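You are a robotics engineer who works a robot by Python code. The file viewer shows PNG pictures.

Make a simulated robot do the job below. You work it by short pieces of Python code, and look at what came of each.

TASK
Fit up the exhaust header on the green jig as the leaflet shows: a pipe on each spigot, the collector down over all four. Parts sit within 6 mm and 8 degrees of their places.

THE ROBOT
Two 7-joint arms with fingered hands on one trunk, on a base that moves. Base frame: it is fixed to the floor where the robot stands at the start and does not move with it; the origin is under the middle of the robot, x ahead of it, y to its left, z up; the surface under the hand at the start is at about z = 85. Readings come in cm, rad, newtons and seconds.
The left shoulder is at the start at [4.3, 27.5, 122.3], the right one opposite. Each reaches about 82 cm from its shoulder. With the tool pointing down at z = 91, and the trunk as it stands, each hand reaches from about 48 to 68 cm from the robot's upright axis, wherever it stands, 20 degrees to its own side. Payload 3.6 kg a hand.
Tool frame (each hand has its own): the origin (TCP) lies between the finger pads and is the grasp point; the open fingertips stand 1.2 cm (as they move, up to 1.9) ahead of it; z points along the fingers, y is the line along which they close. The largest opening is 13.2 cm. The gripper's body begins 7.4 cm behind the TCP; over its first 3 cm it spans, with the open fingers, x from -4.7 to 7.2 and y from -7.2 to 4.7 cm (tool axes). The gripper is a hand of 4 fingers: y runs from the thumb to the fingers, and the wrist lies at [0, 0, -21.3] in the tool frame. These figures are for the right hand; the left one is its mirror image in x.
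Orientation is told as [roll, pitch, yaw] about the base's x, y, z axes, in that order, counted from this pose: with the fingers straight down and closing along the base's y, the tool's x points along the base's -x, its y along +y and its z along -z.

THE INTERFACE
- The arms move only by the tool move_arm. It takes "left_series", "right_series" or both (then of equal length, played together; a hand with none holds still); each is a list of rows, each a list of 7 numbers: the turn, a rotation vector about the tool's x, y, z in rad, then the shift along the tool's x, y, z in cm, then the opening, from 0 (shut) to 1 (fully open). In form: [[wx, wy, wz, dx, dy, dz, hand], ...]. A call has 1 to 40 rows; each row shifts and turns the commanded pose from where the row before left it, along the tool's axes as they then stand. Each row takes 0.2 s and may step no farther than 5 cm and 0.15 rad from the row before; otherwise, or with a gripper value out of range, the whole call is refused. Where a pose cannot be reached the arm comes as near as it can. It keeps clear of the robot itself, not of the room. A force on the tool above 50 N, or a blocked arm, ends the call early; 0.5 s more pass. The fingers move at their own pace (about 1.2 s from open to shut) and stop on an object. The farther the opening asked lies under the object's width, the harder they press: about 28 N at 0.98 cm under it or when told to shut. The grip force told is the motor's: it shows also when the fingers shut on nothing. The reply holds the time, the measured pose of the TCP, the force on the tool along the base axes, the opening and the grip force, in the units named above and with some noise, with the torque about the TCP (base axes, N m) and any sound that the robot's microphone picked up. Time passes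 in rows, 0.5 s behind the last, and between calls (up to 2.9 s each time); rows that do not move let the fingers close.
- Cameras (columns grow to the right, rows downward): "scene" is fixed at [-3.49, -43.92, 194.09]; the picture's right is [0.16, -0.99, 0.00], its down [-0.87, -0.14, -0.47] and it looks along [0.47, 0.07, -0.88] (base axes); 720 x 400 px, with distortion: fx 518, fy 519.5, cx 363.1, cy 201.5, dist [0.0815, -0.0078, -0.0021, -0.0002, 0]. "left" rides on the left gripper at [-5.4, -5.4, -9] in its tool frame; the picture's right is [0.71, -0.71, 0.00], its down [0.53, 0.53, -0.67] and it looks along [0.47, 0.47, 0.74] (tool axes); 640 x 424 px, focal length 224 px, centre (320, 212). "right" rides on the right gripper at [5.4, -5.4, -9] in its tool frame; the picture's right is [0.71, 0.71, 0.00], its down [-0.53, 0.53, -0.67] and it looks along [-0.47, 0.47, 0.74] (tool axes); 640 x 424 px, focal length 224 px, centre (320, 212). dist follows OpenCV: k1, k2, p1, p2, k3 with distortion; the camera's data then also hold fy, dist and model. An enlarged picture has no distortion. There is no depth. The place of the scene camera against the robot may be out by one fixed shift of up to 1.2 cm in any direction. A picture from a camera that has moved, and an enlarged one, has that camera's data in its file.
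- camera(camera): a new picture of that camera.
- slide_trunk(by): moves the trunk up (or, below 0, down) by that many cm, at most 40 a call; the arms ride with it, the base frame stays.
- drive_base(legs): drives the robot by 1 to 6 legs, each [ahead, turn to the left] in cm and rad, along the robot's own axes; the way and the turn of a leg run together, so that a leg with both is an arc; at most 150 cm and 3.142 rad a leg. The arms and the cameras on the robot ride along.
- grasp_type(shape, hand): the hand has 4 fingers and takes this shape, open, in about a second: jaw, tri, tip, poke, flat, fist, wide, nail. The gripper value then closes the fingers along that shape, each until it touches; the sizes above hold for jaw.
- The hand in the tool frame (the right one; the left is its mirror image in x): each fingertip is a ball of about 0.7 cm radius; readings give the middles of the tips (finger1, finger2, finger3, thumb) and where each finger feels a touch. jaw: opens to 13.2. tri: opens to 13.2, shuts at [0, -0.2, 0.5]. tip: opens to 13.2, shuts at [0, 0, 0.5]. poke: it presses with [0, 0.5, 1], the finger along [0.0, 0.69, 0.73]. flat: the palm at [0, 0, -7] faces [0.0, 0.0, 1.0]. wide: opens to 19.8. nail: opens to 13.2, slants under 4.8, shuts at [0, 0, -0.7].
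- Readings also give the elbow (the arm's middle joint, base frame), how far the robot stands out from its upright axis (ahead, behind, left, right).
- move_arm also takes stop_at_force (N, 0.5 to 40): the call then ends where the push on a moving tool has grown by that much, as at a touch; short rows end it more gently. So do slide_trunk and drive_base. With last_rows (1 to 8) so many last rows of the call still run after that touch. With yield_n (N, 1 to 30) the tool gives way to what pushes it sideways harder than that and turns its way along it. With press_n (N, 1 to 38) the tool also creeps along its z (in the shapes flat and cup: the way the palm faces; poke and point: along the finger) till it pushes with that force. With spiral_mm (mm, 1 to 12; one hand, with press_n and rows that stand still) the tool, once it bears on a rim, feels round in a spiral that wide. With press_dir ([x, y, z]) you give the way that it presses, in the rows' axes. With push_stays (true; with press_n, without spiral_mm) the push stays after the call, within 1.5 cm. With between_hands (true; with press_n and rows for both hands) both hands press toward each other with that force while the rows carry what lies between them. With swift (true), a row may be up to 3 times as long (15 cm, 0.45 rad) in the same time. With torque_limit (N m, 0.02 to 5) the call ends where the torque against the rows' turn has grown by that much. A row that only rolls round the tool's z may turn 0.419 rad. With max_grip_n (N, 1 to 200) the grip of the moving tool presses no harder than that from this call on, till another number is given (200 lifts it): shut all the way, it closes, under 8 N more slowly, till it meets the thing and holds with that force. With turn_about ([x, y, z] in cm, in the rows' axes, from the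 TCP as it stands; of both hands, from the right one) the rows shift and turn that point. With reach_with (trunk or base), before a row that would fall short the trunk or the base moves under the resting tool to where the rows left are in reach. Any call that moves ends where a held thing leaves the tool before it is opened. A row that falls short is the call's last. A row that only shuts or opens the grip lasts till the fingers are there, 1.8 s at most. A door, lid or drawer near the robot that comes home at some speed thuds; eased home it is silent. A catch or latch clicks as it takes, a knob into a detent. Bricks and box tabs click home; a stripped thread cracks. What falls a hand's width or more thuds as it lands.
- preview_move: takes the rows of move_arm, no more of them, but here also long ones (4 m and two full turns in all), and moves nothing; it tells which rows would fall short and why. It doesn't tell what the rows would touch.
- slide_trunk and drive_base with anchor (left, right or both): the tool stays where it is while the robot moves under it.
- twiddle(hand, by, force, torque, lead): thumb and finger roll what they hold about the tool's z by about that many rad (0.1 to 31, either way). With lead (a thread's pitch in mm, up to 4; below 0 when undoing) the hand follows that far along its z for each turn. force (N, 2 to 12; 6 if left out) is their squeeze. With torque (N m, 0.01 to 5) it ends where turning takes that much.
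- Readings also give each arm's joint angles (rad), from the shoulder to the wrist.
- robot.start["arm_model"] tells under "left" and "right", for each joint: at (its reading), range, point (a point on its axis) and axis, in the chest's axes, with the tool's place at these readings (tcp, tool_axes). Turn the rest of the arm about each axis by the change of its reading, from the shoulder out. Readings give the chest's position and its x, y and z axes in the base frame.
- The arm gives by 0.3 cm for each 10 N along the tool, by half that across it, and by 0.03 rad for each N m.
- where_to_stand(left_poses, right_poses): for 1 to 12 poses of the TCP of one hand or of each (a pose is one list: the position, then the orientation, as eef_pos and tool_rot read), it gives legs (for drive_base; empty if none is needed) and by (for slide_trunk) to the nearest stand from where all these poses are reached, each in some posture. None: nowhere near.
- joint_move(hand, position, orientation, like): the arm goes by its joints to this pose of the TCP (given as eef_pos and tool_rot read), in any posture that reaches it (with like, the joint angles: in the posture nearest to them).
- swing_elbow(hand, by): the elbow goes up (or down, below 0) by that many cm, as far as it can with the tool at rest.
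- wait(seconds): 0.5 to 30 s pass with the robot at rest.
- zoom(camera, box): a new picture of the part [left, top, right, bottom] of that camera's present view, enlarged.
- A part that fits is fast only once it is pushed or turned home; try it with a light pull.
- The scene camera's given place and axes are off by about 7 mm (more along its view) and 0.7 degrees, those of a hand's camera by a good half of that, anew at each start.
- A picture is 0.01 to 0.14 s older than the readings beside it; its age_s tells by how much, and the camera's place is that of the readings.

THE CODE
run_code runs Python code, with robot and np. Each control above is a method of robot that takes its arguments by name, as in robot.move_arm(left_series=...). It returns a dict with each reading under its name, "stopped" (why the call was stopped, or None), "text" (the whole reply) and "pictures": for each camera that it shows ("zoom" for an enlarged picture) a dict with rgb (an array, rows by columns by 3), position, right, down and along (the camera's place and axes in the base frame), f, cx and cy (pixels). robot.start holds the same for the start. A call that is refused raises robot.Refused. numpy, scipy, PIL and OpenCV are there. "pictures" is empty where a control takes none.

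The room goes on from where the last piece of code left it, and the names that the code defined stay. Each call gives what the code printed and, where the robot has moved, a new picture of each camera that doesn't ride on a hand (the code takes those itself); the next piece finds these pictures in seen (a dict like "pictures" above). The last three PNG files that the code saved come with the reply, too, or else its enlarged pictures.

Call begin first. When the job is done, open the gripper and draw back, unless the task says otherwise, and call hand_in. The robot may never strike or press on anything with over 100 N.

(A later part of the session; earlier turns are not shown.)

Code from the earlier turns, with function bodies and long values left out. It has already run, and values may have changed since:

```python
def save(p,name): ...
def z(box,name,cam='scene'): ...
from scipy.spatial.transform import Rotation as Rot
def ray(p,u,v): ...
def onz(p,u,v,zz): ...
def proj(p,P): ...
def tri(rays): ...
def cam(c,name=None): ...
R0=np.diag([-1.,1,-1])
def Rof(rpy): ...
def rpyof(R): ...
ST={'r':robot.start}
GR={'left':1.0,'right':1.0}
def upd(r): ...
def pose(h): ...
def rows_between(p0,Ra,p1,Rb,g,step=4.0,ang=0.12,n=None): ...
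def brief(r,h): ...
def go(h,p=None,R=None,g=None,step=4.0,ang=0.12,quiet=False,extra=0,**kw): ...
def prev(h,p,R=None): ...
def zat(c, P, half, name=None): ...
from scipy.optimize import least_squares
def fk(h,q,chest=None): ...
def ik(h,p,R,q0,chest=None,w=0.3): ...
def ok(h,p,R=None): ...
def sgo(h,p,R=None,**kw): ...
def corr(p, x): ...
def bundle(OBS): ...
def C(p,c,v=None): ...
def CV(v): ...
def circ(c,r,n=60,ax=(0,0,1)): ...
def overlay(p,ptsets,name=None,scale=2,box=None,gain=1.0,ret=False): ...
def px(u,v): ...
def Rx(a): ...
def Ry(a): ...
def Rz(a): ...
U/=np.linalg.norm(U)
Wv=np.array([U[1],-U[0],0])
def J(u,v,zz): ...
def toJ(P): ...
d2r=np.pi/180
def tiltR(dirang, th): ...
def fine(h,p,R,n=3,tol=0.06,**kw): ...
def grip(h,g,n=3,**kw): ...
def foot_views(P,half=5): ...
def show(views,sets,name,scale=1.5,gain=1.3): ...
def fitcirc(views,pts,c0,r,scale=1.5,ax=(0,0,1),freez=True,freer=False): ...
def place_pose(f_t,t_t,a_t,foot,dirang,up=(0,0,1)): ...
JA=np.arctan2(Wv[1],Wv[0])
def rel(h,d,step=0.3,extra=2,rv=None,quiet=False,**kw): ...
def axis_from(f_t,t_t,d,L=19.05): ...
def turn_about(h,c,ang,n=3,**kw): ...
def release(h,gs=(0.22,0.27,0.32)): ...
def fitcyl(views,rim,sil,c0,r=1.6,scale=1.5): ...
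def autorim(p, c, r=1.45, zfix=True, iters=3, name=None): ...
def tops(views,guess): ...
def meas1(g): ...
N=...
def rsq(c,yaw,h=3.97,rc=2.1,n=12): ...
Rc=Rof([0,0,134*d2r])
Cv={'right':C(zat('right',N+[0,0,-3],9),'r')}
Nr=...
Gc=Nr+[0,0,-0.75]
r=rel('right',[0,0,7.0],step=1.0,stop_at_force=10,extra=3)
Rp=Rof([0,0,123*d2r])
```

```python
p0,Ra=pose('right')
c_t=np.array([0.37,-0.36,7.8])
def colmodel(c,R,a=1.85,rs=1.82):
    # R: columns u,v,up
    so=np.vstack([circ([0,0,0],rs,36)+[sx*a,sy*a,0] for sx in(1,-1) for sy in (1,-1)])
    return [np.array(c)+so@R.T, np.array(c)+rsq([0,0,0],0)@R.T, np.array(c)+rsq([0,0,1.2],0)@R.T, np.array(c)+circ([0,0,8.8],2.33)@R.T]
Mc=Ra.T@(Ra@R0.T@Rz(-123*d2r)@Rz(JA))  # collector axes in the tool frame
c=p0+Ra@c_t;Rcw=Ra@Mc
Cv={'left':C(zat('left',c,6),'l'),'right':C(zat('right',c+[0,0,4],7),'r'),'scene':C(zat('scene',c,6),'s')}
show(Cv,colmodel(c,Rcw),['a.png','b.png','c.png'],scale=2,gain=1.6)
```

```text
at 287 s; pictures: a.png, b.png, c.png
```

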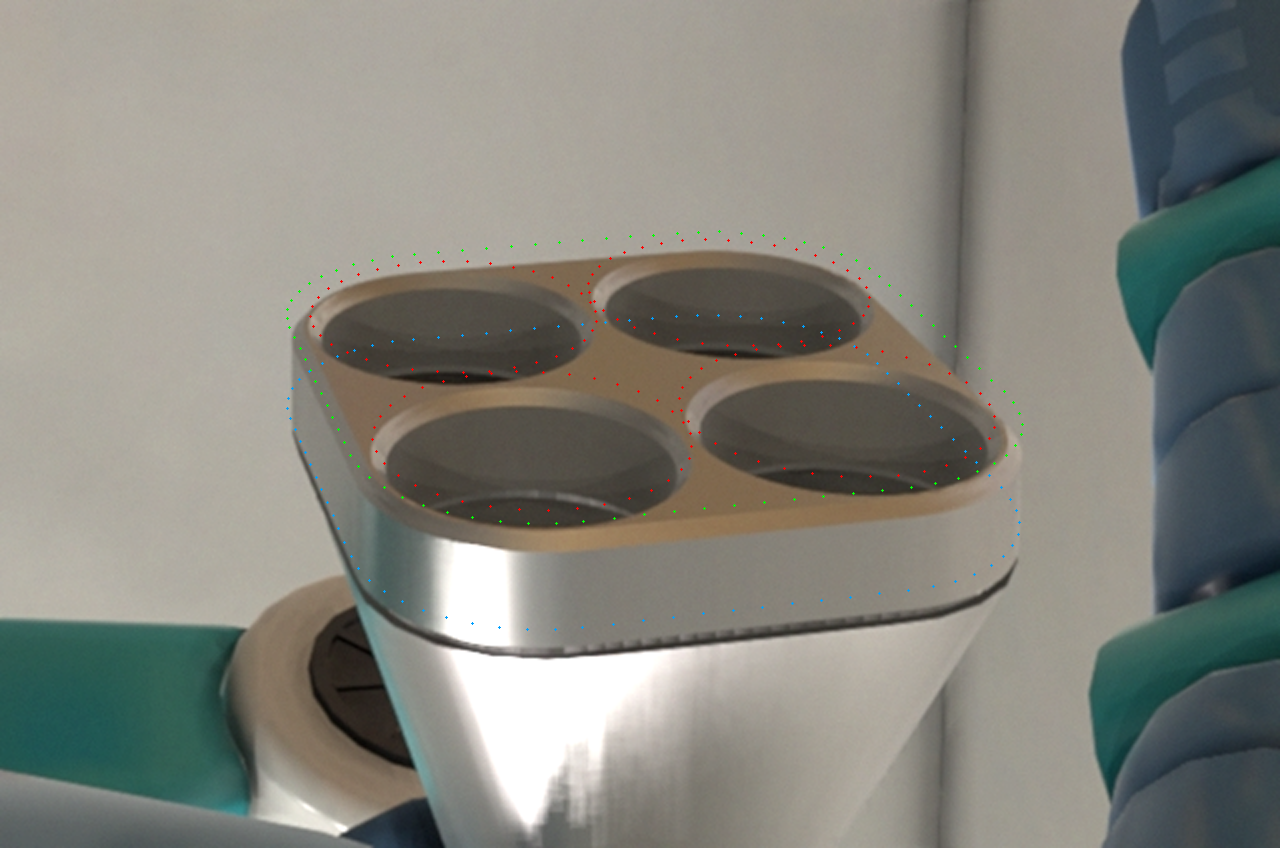

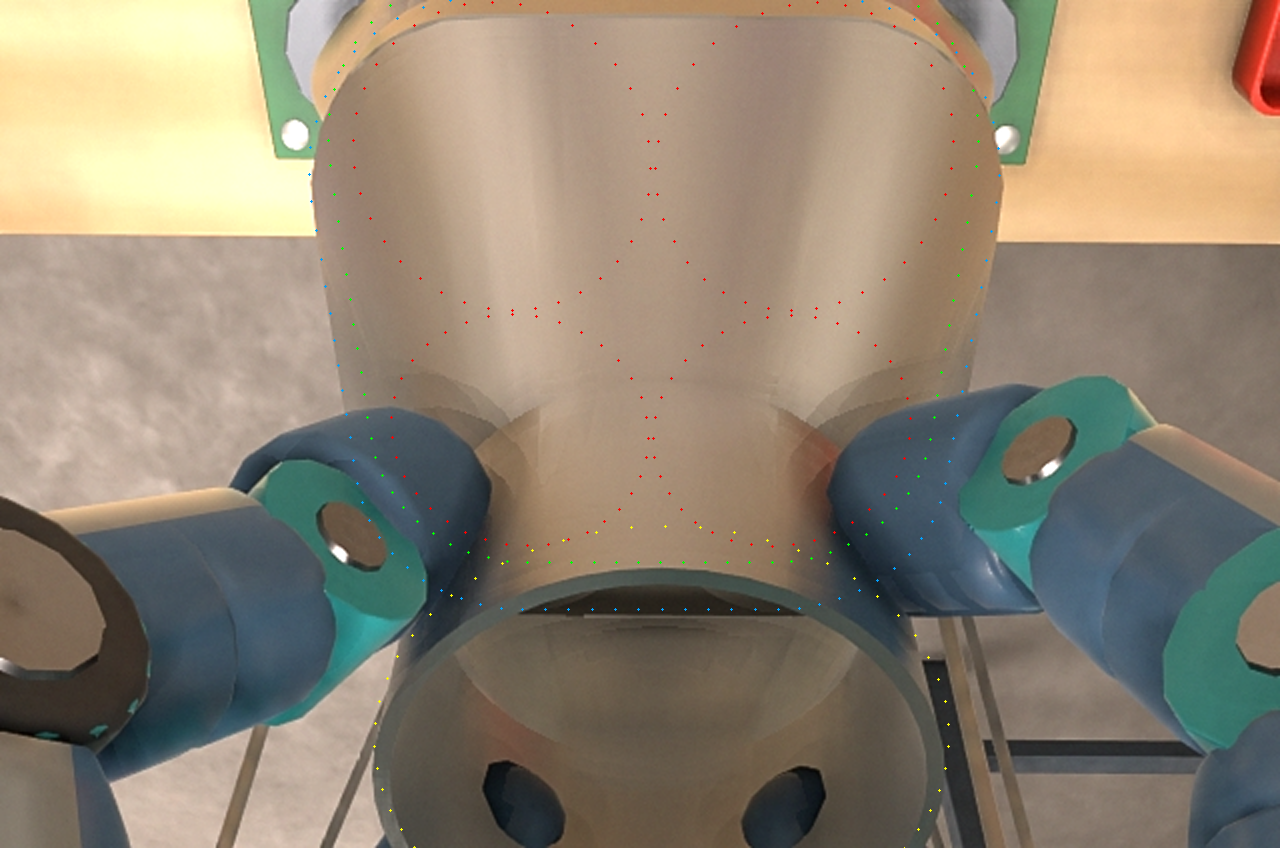

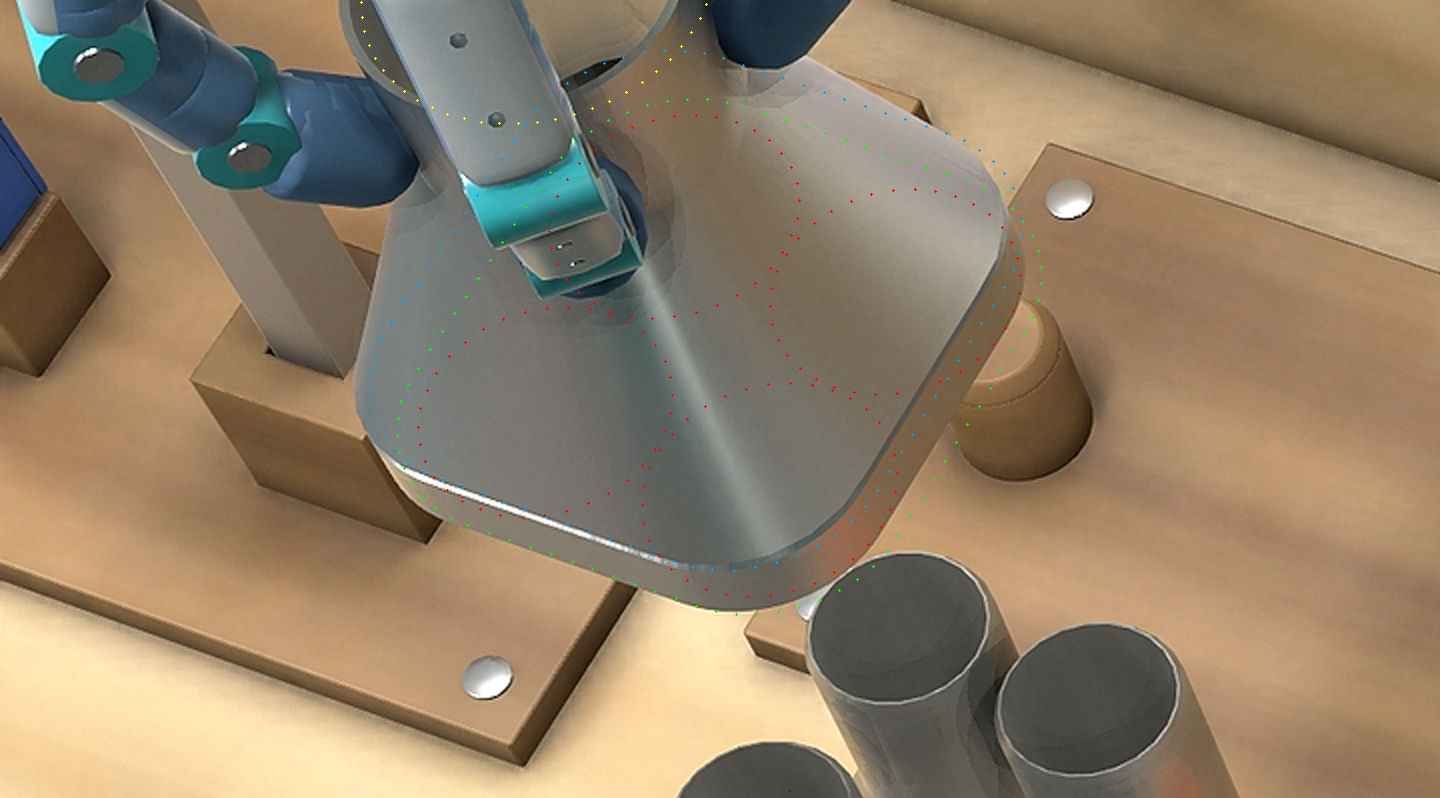

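```python
def curve_res(p,P3,pts,scale):
    uv=proj(p,P3);out=[];n=len(uv);sc=np.linalg.norm(p['position']-P3.mean(0))/p['f']
    A=uv;Bv=np.roll(uv,-1,0)-uv;L2=(Bv**2).sum(1)+1e-12
    for a in pts:
        a=(np.array(a)+0.5)/scale-0.5
        t=np.clip(((a-A)*Bv).sum(1)/L2,0,1);d=np.linalg.norm(A+Bv*t[:,None]-a,axis=1);i=np.argmin(d)
        out.append(sc*d[i]*np.sign(Bv[i,0]*(a-A[i])[1]-Bv[i,1]*(a-A[i])[0]))
    return out
PK={'left':{'b':[(310,313),(360,283),(420,271),(600,258),(720,250),(810,260),(865,290),(940,360),(1010,428),(1000,485),(930,511),(750,532),(560,551),(470,545),(400,517),(360,470),(325,385)],'t':[(365,602),(430,642),(540,656),(760,636),(930,616),(1000,587)]},
'scene':{'b':[(412,498),(460,526),(600,578),(730,610),(800,604),(860,562),(950,427)],'t':[(400,466),(550,522),(700,566),(800,545),(860,490),(940,350),(1002,240)]},
'right':{'t':[(500,14),(800,16),(420,22),(900,23),(313,190),(1003,190)],'n':[(660,568),(373,770),(943,770),(480,612),(840,612)]}}
def fitcol(Cv,PK,c0,Rc0,scale=2,free=True,dims=(3.97,1.2,8.8,2.1),rotsig=0.05):
    ks=list(PK)
    def f(x):
        R=Rot.from_rotvec(x[3:6]).as_matrix()@Rc0;h,sk,nh,rc=x[6:10];out=[]
        for i,k in enumerate(ks):
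            c=x[:3]+x[10+3*i:13+3*i]
            M={'b':rsq([0,0,0],0,h,rc),'t':rsq([0,0,sk],0,h,rc),'n':circ([0,0,nh],2.33,120)}
            for m,pts in PK[k].items(): out+=curve_res(Cv[k],c+M[m]@R.T,pts,scale)
        return np.r_[np.array(out)/0.025,x[10:]/0.08,(x[6:10]-dims)/(0.08 if free else 0.001),x[3:6]/rotsig]
    s=least_squares(f,np.r_[c0,0,0,0,dims,np.zeros(3*len(ks))],jac='3-point',loss='soft_l1')
    x=s.x;R=Rot.from_rotvec(x[3:6]).as_matrix()@Rc0
    print('J',np.round(toJ(x[:3]),2),'tilt u,v',np.round([R[:,2]@U/d2r,R[:,2]@Wv/d2r],2),'yaw',round((np.arctan2(R[1,0],R[0,0])-JA)/d2r,2),'dims',np.round(x[6:10],2),'view shifts',np.round(x[10:],2),'rms',np.sqrt(np.mean(s.fun**2)))
    return x[:3],R,x[6:10]
c,Rcw,DIM=fitcol(Cv,PK,c,Rcw)
p0,Ra=pose('right');c_t=Ra.T@(c-p0);Mc=Ra.T@Rcw;print(c_t,np.round(Mc,3))
Tv={'scene':C(zat('scene',J(0,4.8,106),6),'s'),'left':C(zat('left',J(0,4.8,106),6),'l')}
guess=[J(1.8,7.0,106.0),J(2.0,2.9,106.2),J(-1.75,2.75,106.2),J(-1.75,6.9,106.0)]
res=tops({'scene':Tv['scene']},guess)
show(Tv,[circ(x,1.47) for x in res['scene']],['a.png','b.png'],scale=2)
```

```text
J [6.0000e-02 4.8200e+00 1.1833e+02] tilt u,v [-0.47 -0.21] yaw -0.06 dims [3.93 1.24 8.87 2.04] view shifts [ 0.07 -0.01  0.01 -0.13  0.05 -0.02  0.02 -0.04  0.01] rms 1.5809951571255154
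[ 0.30661113 -0.34724967  7.53212732] [[ 0.709 -0.705 -0.003]
 [-0.705 -0.709  0.007]
 [-0.007 -0.003 -1.   ]]
scene [  1.81   6.99 106.  ] 1.43 0.93
scene [  2.01   2.87 106.2 ] 1.45 0.82
scene [ -1.77   2.72 106.2 ] 1.44 0.93
scene [ -1.79   6.91 106.  ] 1.43 0.94
at 287 s; pictures: a.png, b.png
```

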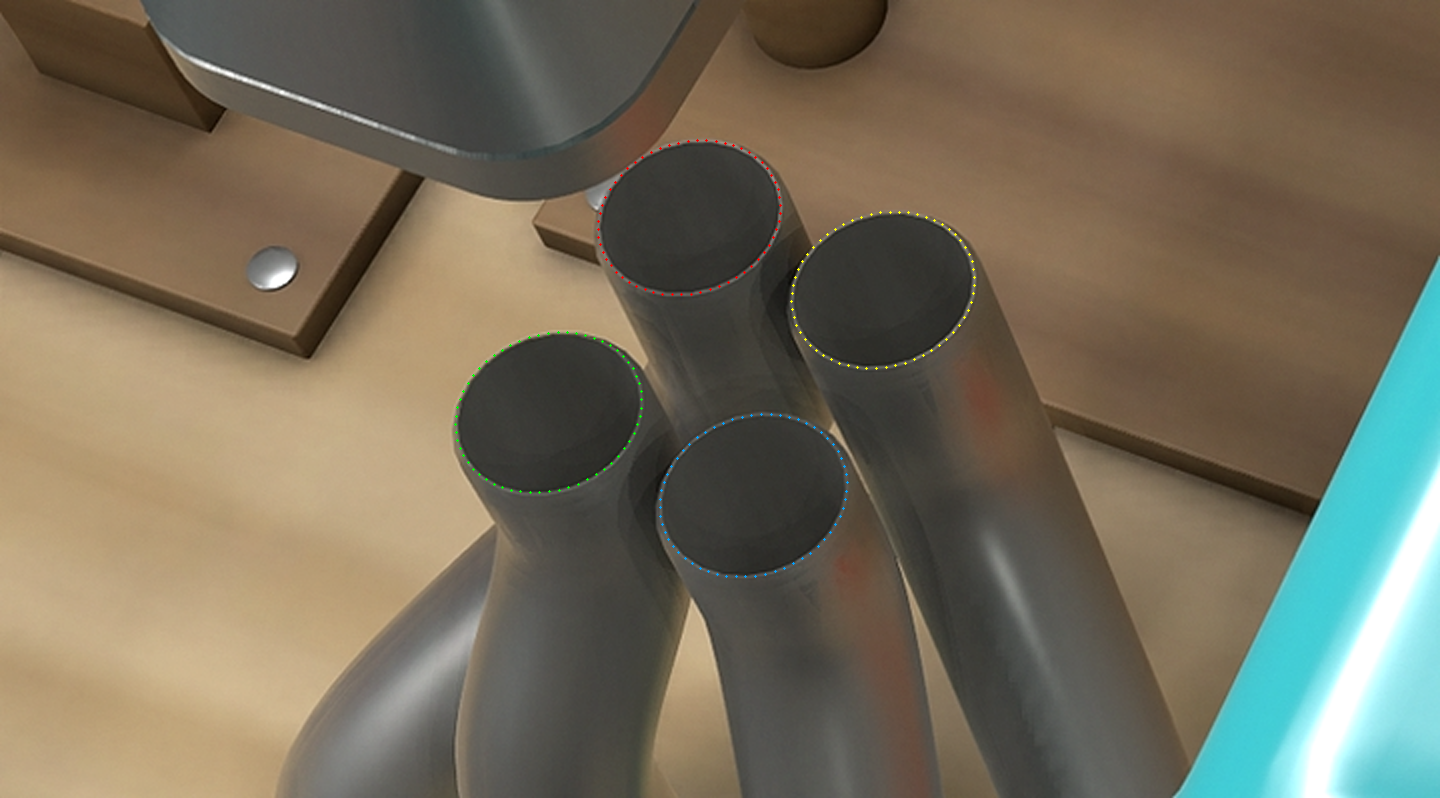

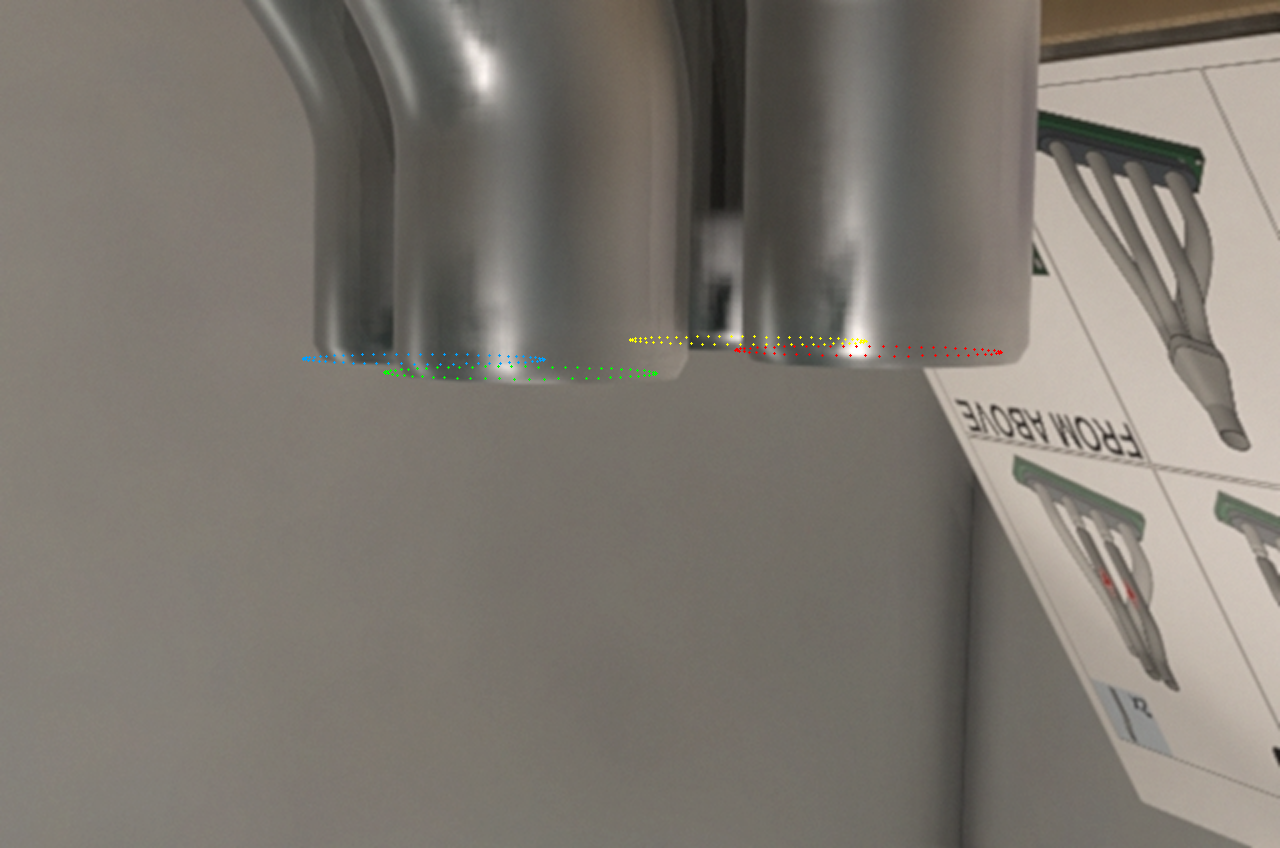

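```python
TOP=res['scene']
Rt=Rz(JA-1.5*d2r)
def col_pose(cw,Rw):
    R=Rw@Mc.T;return np.array(cw)-R@c_t,R
p,R=col_pose(J(0.06,4.87,109),Rt);sgo('right',p,R,step=1.5,quiet=True)
p,R=col_pose(J(0.06,4.87,106.9),Rt);go('right',p,R,step=0.5,stop_at_force=3,extra=2)
def look_col(scale=2):
    global Cv,c,Rcw
    p0,Ra=pose('right');c=p0+Ra@c_t;Rcw=Ra@Mc;print('collector',np.round(toJ(c),2),'yaw',round((np.arctan2(Rcw[1,0],Rcw[0,0])-JA)/d2r,2),'tilt',np.round([Rcw[:,2]@U/d2r,Rcw[:,2]@Wv/d2r],2))
    Cv={'left':C(zat('left',J(0,4.8,106.5),5.5),'l'),'scene':C(zat('scene',J(0,4.8,106.5),6),'s')}
    sets=[c+rsq([0,0,0],0,3.93,2.04)@Rcw.T,c+rsq([0,0,1.24],0,3.93,2.04)@Rcw.T,np.vstack([circ(x+[0,0,-0.4],1.6,40) for x in TOP])]
    show(Cv,sets,['a.png','b.png'],scale=scale,gain=1.6)
look_col()
```

```text
right t 290.9 pos [ 40.89  -7.15 114.62] rot [ 1.600e-02 -2.000e-03  2.121e+00] F [0.7, 0.6, -2.9] M [0.01, -0.02, 0.01] w 4.24 gf 28.3 stop None
collector [-9.0000e-02  4.7500e+00  1.0708e+02] yaw -1.6 tilt [0.37 0.32]
at 291 s; pictures: scene, a.png, b.png
```

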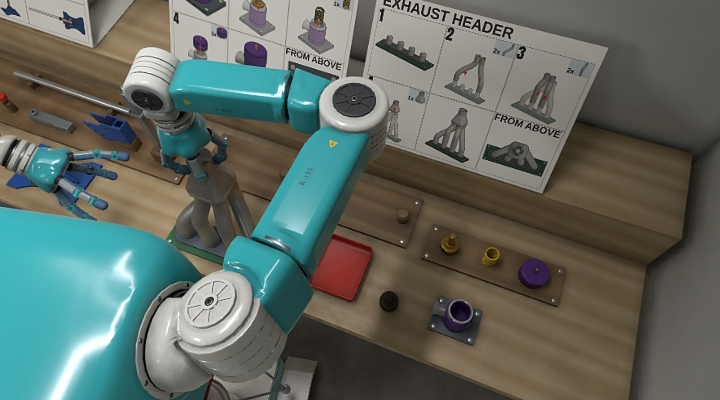

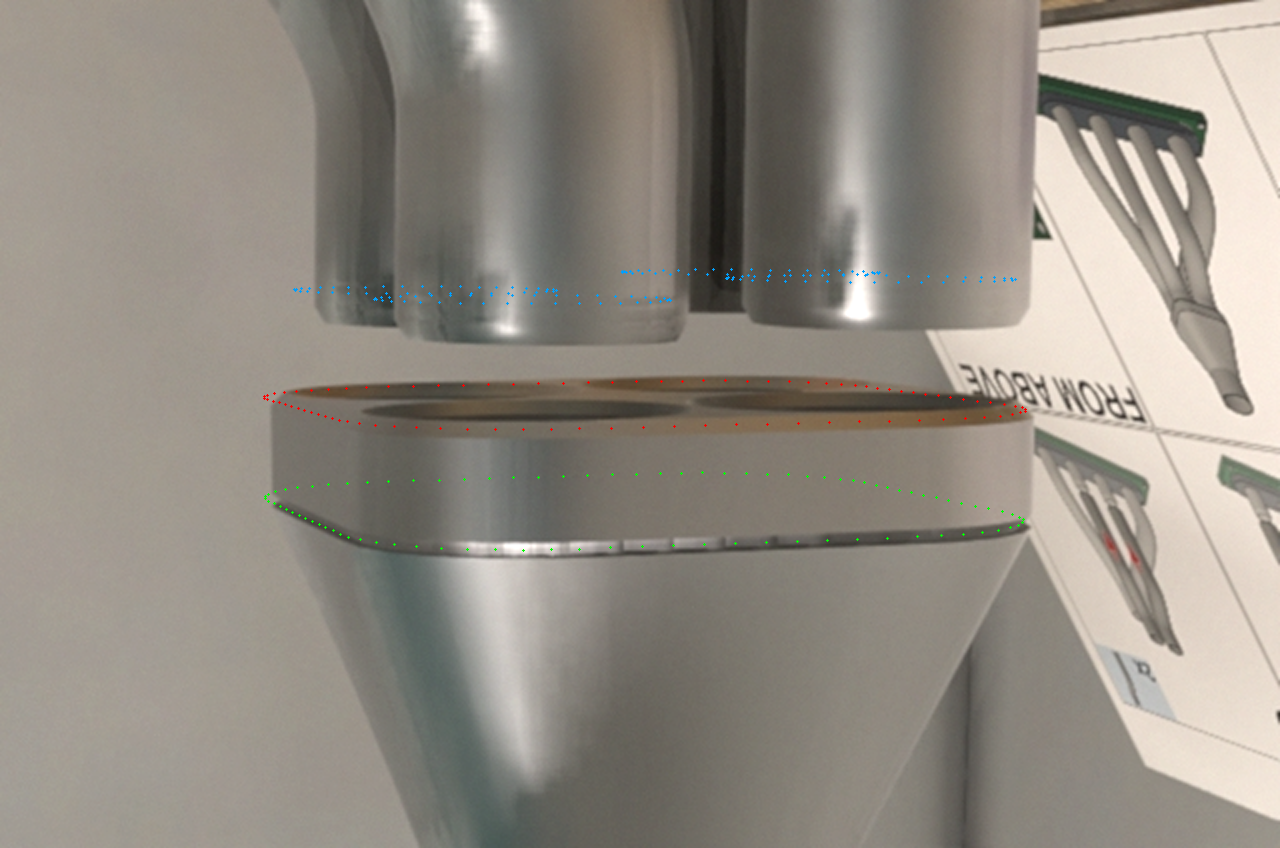

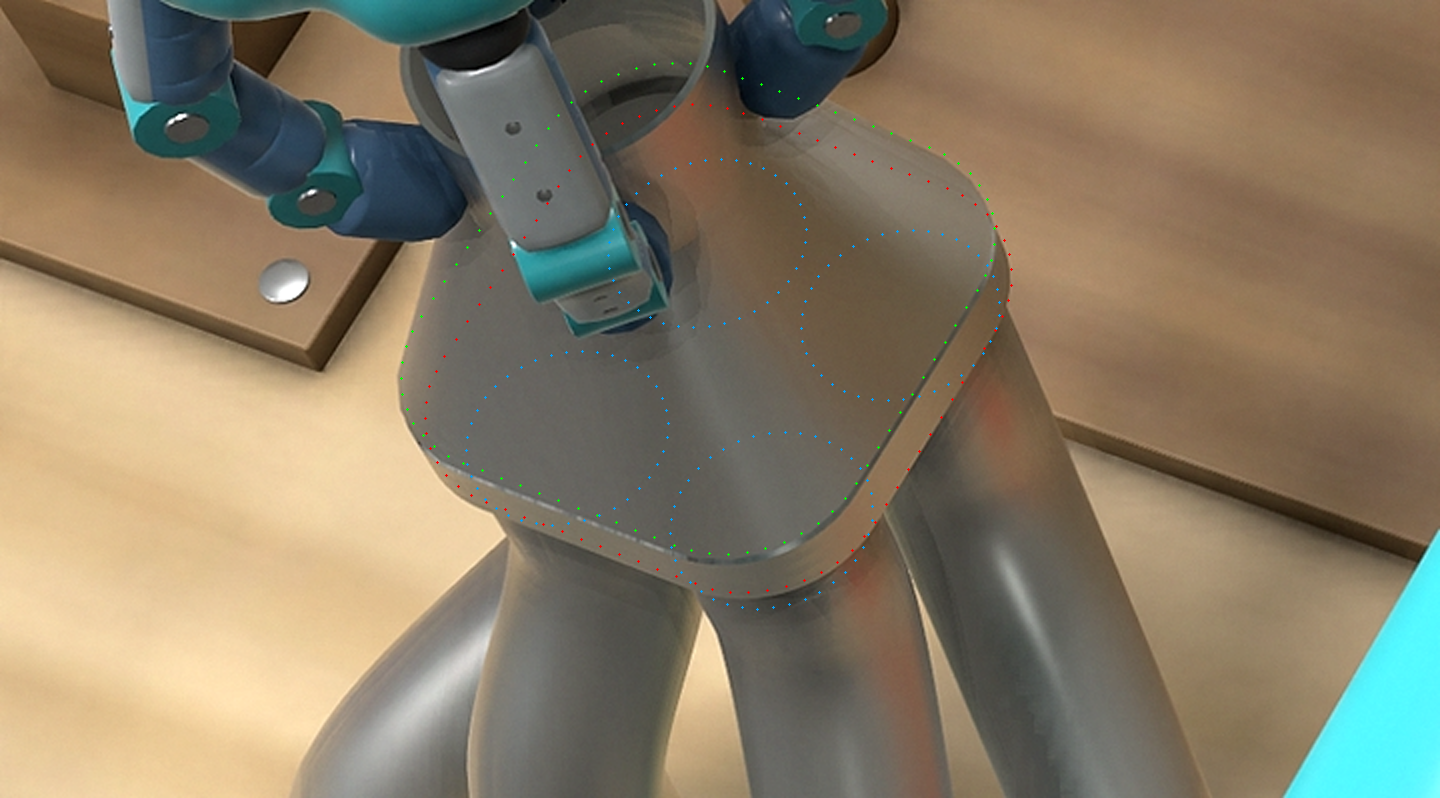

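```python
rel('right',0.14*U+0.23*Wv+np.array([0,0,-0.45]),step=0.12,rv=0.3*d2r*(U-Wv)*-1,stop_at_force=3)
look_col()
```

```text
right t 292.8 pos [ 41.27  -7.13 114.23] rot [ 0.005 -0.009  2.121] F [0.2, 0.4, -2.3] M [0.01, -0.01, 0.0] w 4.24 gf 28.1 stop None
   meanF [-0.17, -0.07, -3.07]
collector [1.0000e-01 5.1400e+00 1.0669e+02] yaw -1.6 tilt [-0.35  0.14]
at 293 s; pictures: scene, a.png, b.png
```

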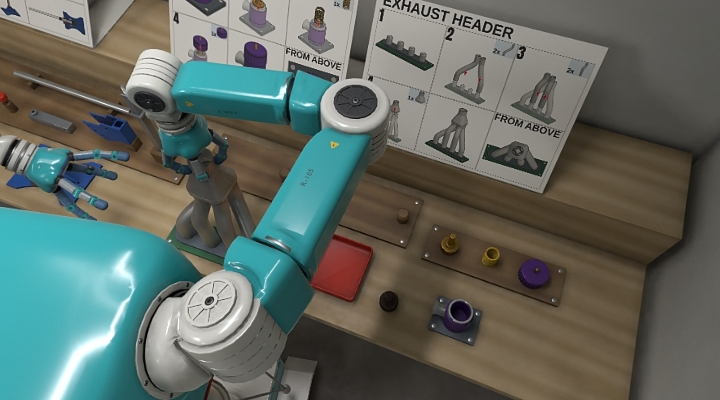

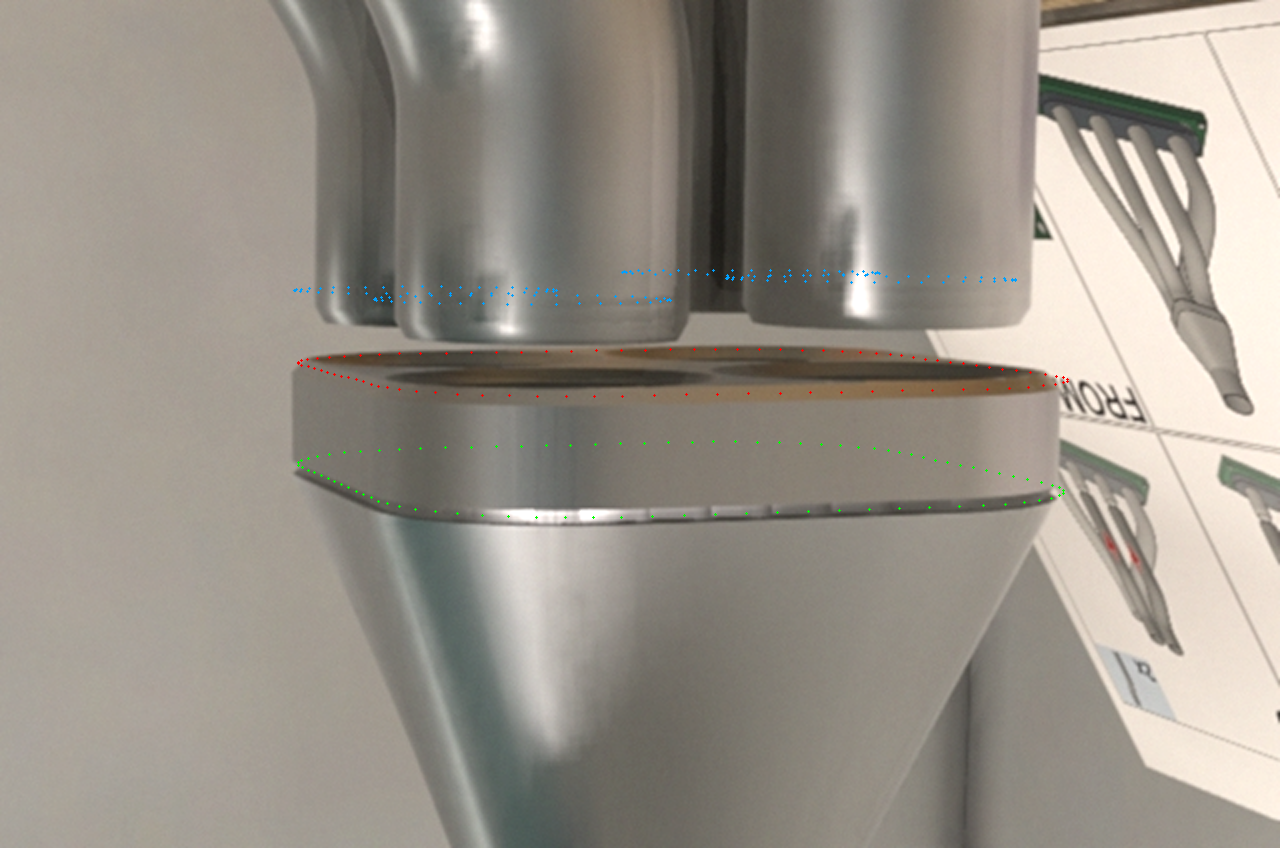

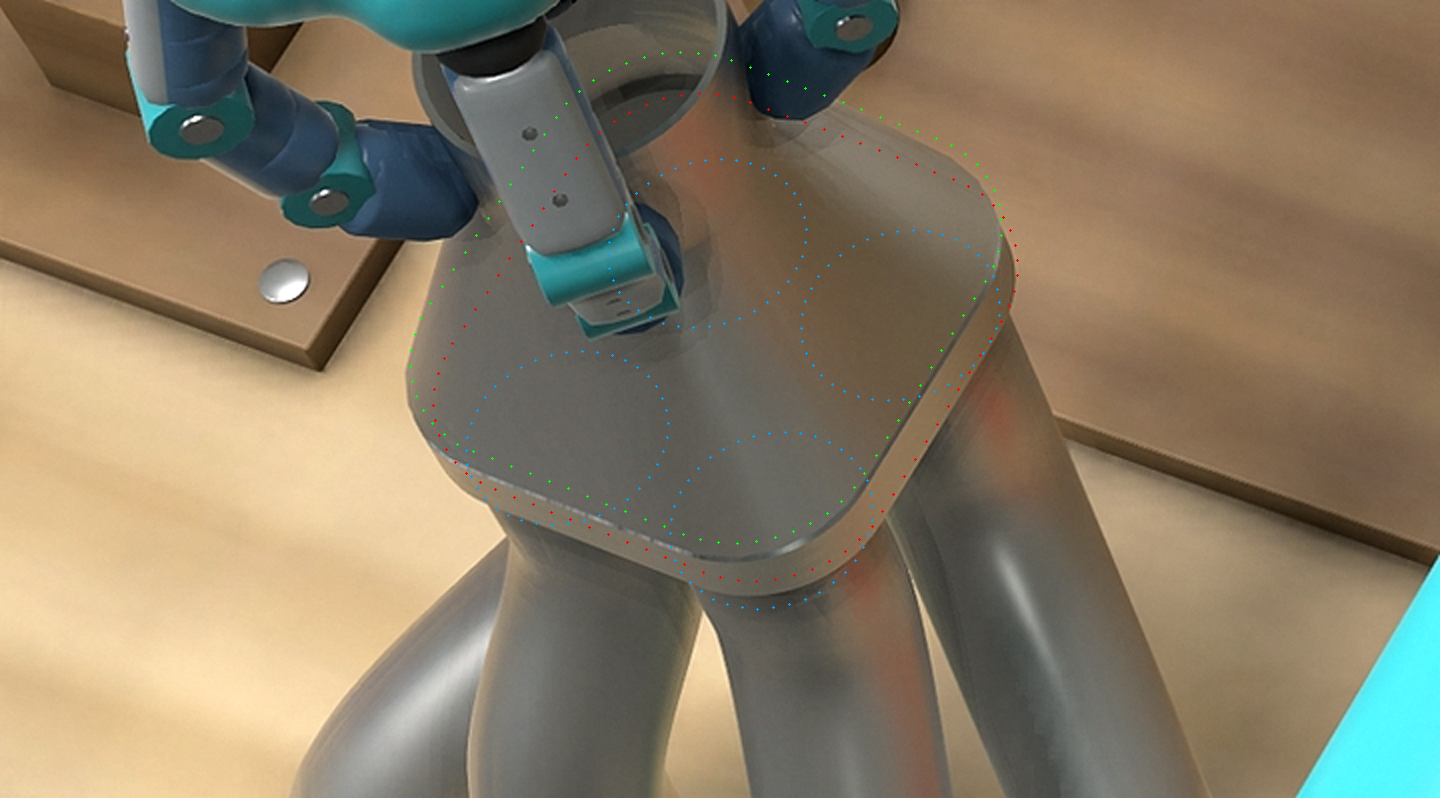

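```python
for dz in (0.5,0.4,0.4):
    r=rel('right',[0,0,-dz],step=0.1,extra=3,stop_at_force=5)
    p0,Ra=pose('right');print('   bottom',np.round(toJ(p0+Ra@c_t),2))
    if r['stopped'] or r['right_mean force'][2]>2:break
look_col(1.5)
```

```text
right t 294.9 pos [ 41.18  -7.2  113.64] rot [ 0.005 -0.009  2.121] F [0.1, 1.1, -2.1] M [0.02, 0.06, -0.01] w 4.24 gf 28.3 stop None
   meanF [-0.42, 0.09, -2.63]
   bottom [2.000e-02 5.070e+00 1.061e+02]
right t 297.0 pos [ 41.12  -7.19 113.2 ] rot [ 0.004 -0.007  2.121] F [1.0, -0.2, -2.1] M [0.01, -0.03, -0.03] w 4.24 gf 27.9 stop None
   meanF [0.26, 0.29, -2.53]
   bottom [1.0000e-02 5.0200e+00 1.0566e+02]
right t 299.1 pos [ 41.15  -7.18 112.7 ] rot [ 0.004 -0.009  2.121] F [0.1, 0.4, -3.9] M [0.04, -0.02, 0.0] w 4.24 gf 28.0 stop None
   meanF [0.4, 0.22, -2.84]
   bottom [3.0000e-02 5.0400e+00 1.0516e+02]
collector [3.0000e-02 5.0400e+00 1.0516e+02] yaw -1.6 tilt [-0.39  0.1 ]
at 299 s; pictures: scene, a.png, b.png
```

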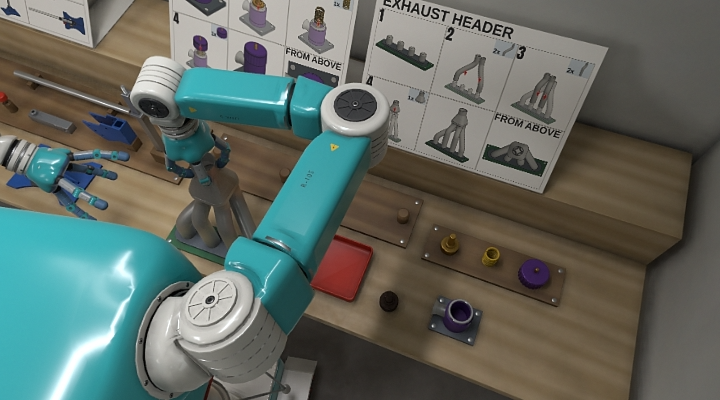

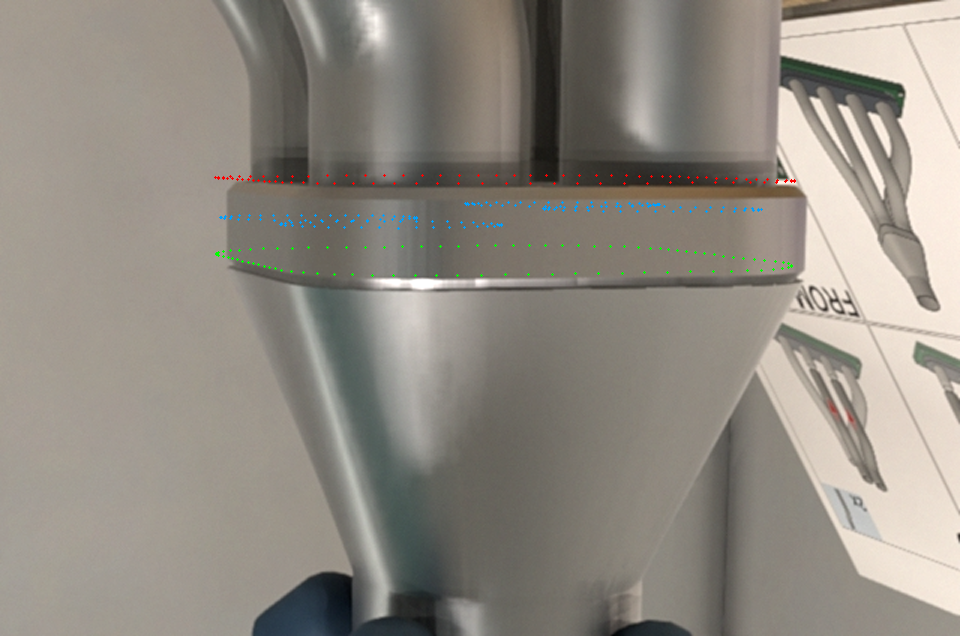

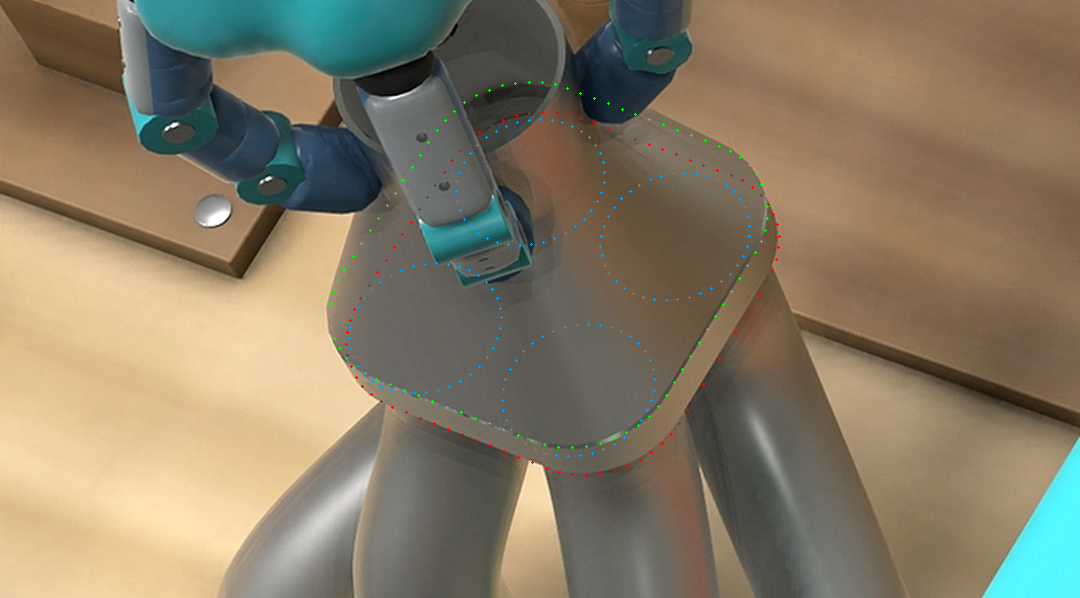

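```python
rel('right',-0.15*Wv+np.array([0,0,-0.2]),step=0.1,rv=np.array([0,0,1.4*d2r]),stop_at_force=5,extra=3)
for dz in (0.5,0.5,0.5,0.5):
    r=rel('right',[0,0,-dz],step=0.1,extra=3,stop_at_force=6)
    p0,Ra=pose('right');print('   bottom',np.round(toJ(p0+Ra@c_t),2))
    if r['stopped'] or r['right_mean force'][2]>2:break
r=upd(robot.wait(seconds=0.6));brief(r,'right');print(r['right_mean force'])
look_col(1.5)
```

```text
right t 300.8 pos [ 41.    -7.07 112.57] rot [ 1.000e-03 -4.000e-03  2.143e+00] F [1.1, -0.3, -2.7] M [0.03, -0.07, 0.03] w 4.24 gf 28.1 stop None
   meanF [0.7, -0.09, -3.12]
right t 302.6 pos [ 41.2   -7.08 112.41] rot [ 1.000e-03 -6.000e-03  2.141e+00] F [0.2, -0.1, 0.1] M [0.02, 0.0, 0.0] w 4.26 gf 28.7 stop stopped in row 6 (right hand): the force on the tool changed by as much as was asked; the commanded pose now lies on the row's line, as far along as the tool got
   meanF None
   bottom [  0.15   5.1  104.88]
right t 303.2 pos [ 41.2   -7.08 112.41] rot [ 1.000e-03 -6.000e-03  2.141e+00] F [0.1, 0.9, -0.2] M [0.05, 0.02, -0.06] w 4.27 gf 27.4 stop None
[0.67, -0.14, -0.57]
collector [  0.15   5.1  104.88] yaw -0.46 tilt [-0.39 -0.13]
at 303 s; pictures: scene, a.png, b.png
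```

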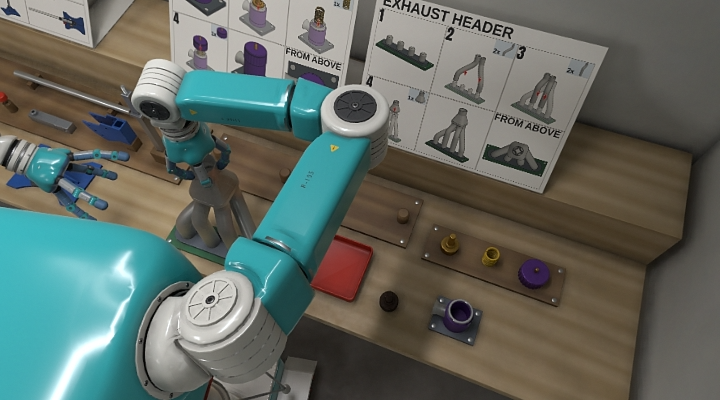

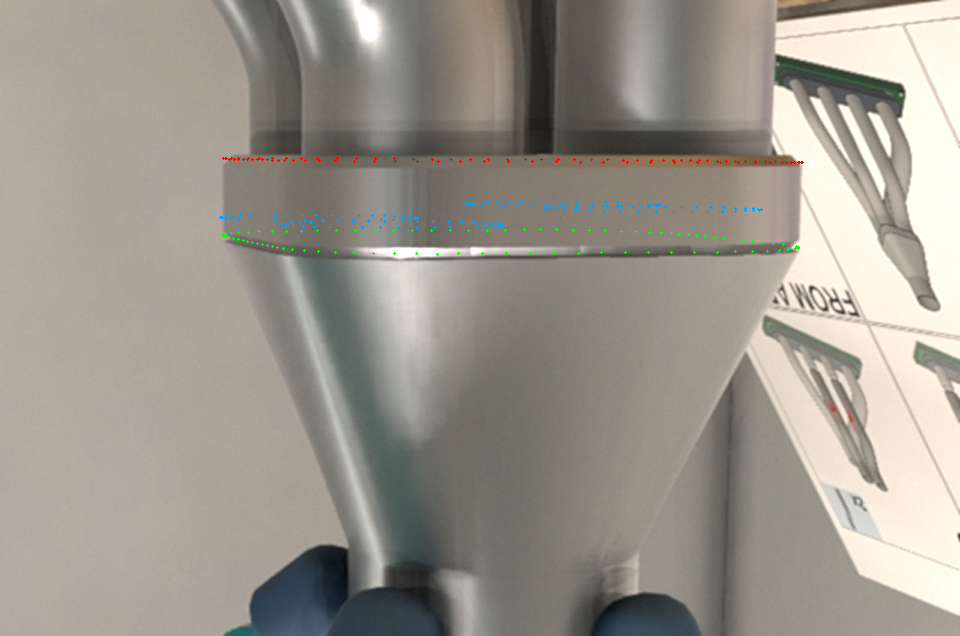

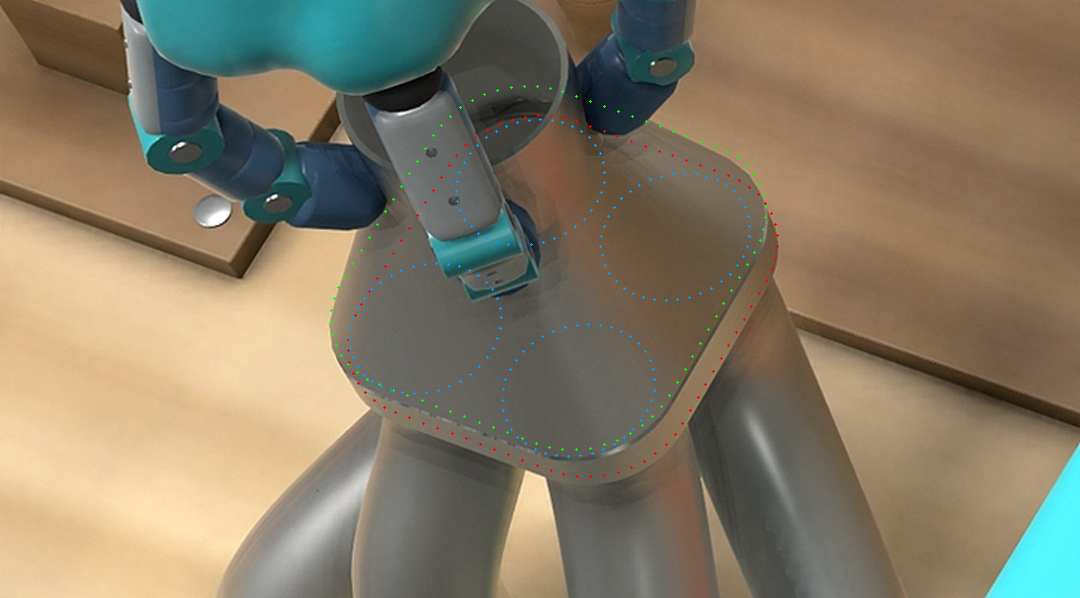

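```python
def botrow():
    p=zat('left',J(0,4.8,106.5),5.5);g=np.asarray(p['rgb']).astype(float).mean(2)[:,200:330].mean(1);return g,p
g0,_=botrow()
r=rel('right',[0,0,-0.45],step=0.075,extra=4,stop_at_force=14)
r=upd(robot.wait(seconds=0.6));brief(r,'right');print(r['right_mean force'],r['right_fingertips'])
g1,p=botrow()
print(np.argmax(np.gradient(g0)[80:130])+80,np.argmax(np.gradient(g1)[80:130])+80, np.argmax(g0[140:190])+140,np.argmax(g1[140:190])+140)
look_col(1.5)
```

```text
right t 305.9 pos [ 41.18  -7.05 112.38] rot [-1.000e-03 -6.000e-03  2.141e+00] F [1.9, -0.2, 6.0] M [-0.02, 0.02, -0.03] w 4.27 gf 27.7 stop None
   meanF [1.6, -0.35, 6.33]
right t 306.5 pos [ 41.18  -7.05 112.38] rot [-1.000e-03 -6.000e-03  2.141e+00] F [1.2, -0.4, 5.9] M [0.03, -0.01, -0.03] w 4.27 gf 28.4 stop None
[1.4, -0.35, 6.46] [[2.95, 0.1, 0.4], [-0.01, 2.2, 0.42], [-2.15, 0.03, 0.46], [0.0, -2.89, 0.43]]
104 103 166 166
collector [  0.19   5.09 104.85] yaw -0.46 tilt [-0.47 -0.22]
at 306 s; pictures: scene, a.png, b.png
```

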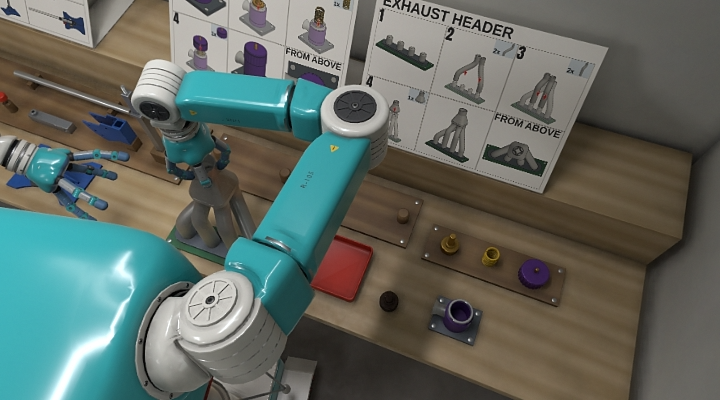

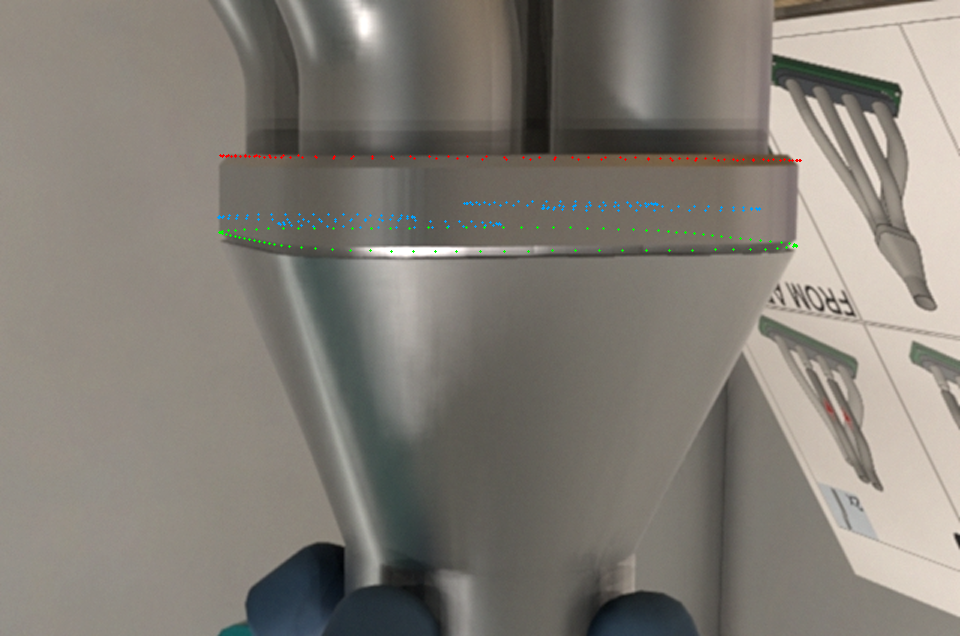

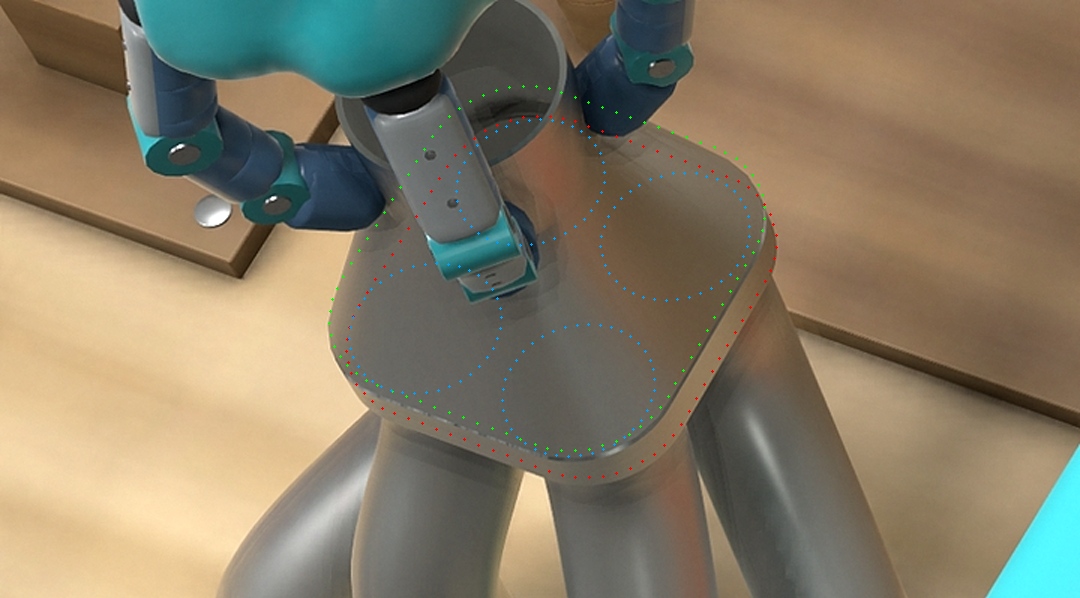

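```python
rel('right',[0,0,0.35],step=0.1,extra=3)
release('right',(0.33,0.38,0.45,0.55,0.7))
rel('right',[0,0,5],step=1.0,stop_at_force=4)
GR['right']=1.0
p0,Ra=pose('right');camoff=Ra@np.array([5.4,-5.4,0])
tgt=J(0,4.8,121)-camoff;tgt[2]=121
sgo('right',tgt,None,step=2,extra=2)
# tilt the hand so that the camera looks more nearly down the neck
cam('right','a.png')
p0,Ra=pose('right');cp=p0+Ra@np.array([5.4,-5.4,-9])
Rn=Rot.from_rotvec(-0.35*U).as_matrix()@Ra
print(Rn@np.array([-0.47,0.47,0.74]),Ra@np.array([-0.47,0.47,0.74]))
```

```text
right t 308.4 pos [ 41.09  -6.98 112.37] rot [ 2.000e-03 -6.000e-03  2.141e+00] F [0.4, -0.8, 0.1] M [0.03, 0.02, -0.04] w 4.25 gf 27.8 stop None
   meanF [0.59, -0.63, 0.37]
right t 312.6 pos [ 41.17  -7.04 112.36] rot [ 1.000e-03 -4.000e-03  2.143e+00] F [0.2, 0.1, 0.4] M [0.03, -0.02, 0.03] w 8.89 gf 0.0 stop None
[[5.27, -0.06, 0.63], [-0.01, 5.21, 0.51], [-5.29, 0.02, 0.52], [0.03, -5.2, 0.51]] None
right t 315.2 pos [ 41.17  -7.11 117.38] rot [ 1.000e-03 -4.000e-03  2.143e+00] F [-0.1, -0.4, -0.7] M [0.0, 0.02, 0.03] w 8.89 gf 0.1 stop None
   meanF [-0.09, -0.04, -0.11]
right t 316.8 pos [ 33.66  -5.54 120.75] rot [ 1.000e-03 -4.000e-03  2.143e+00] F [0.1, 0.8, 0.8] M [0.0, 0.01, -0.02] w 13.11 gf 0.1 stop None
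[-0.36491679  0.0815127  -0.92173283] [-0.65185368  0.14271834 -0.73764372]
at 317 s; pictures: scene, a.png
```

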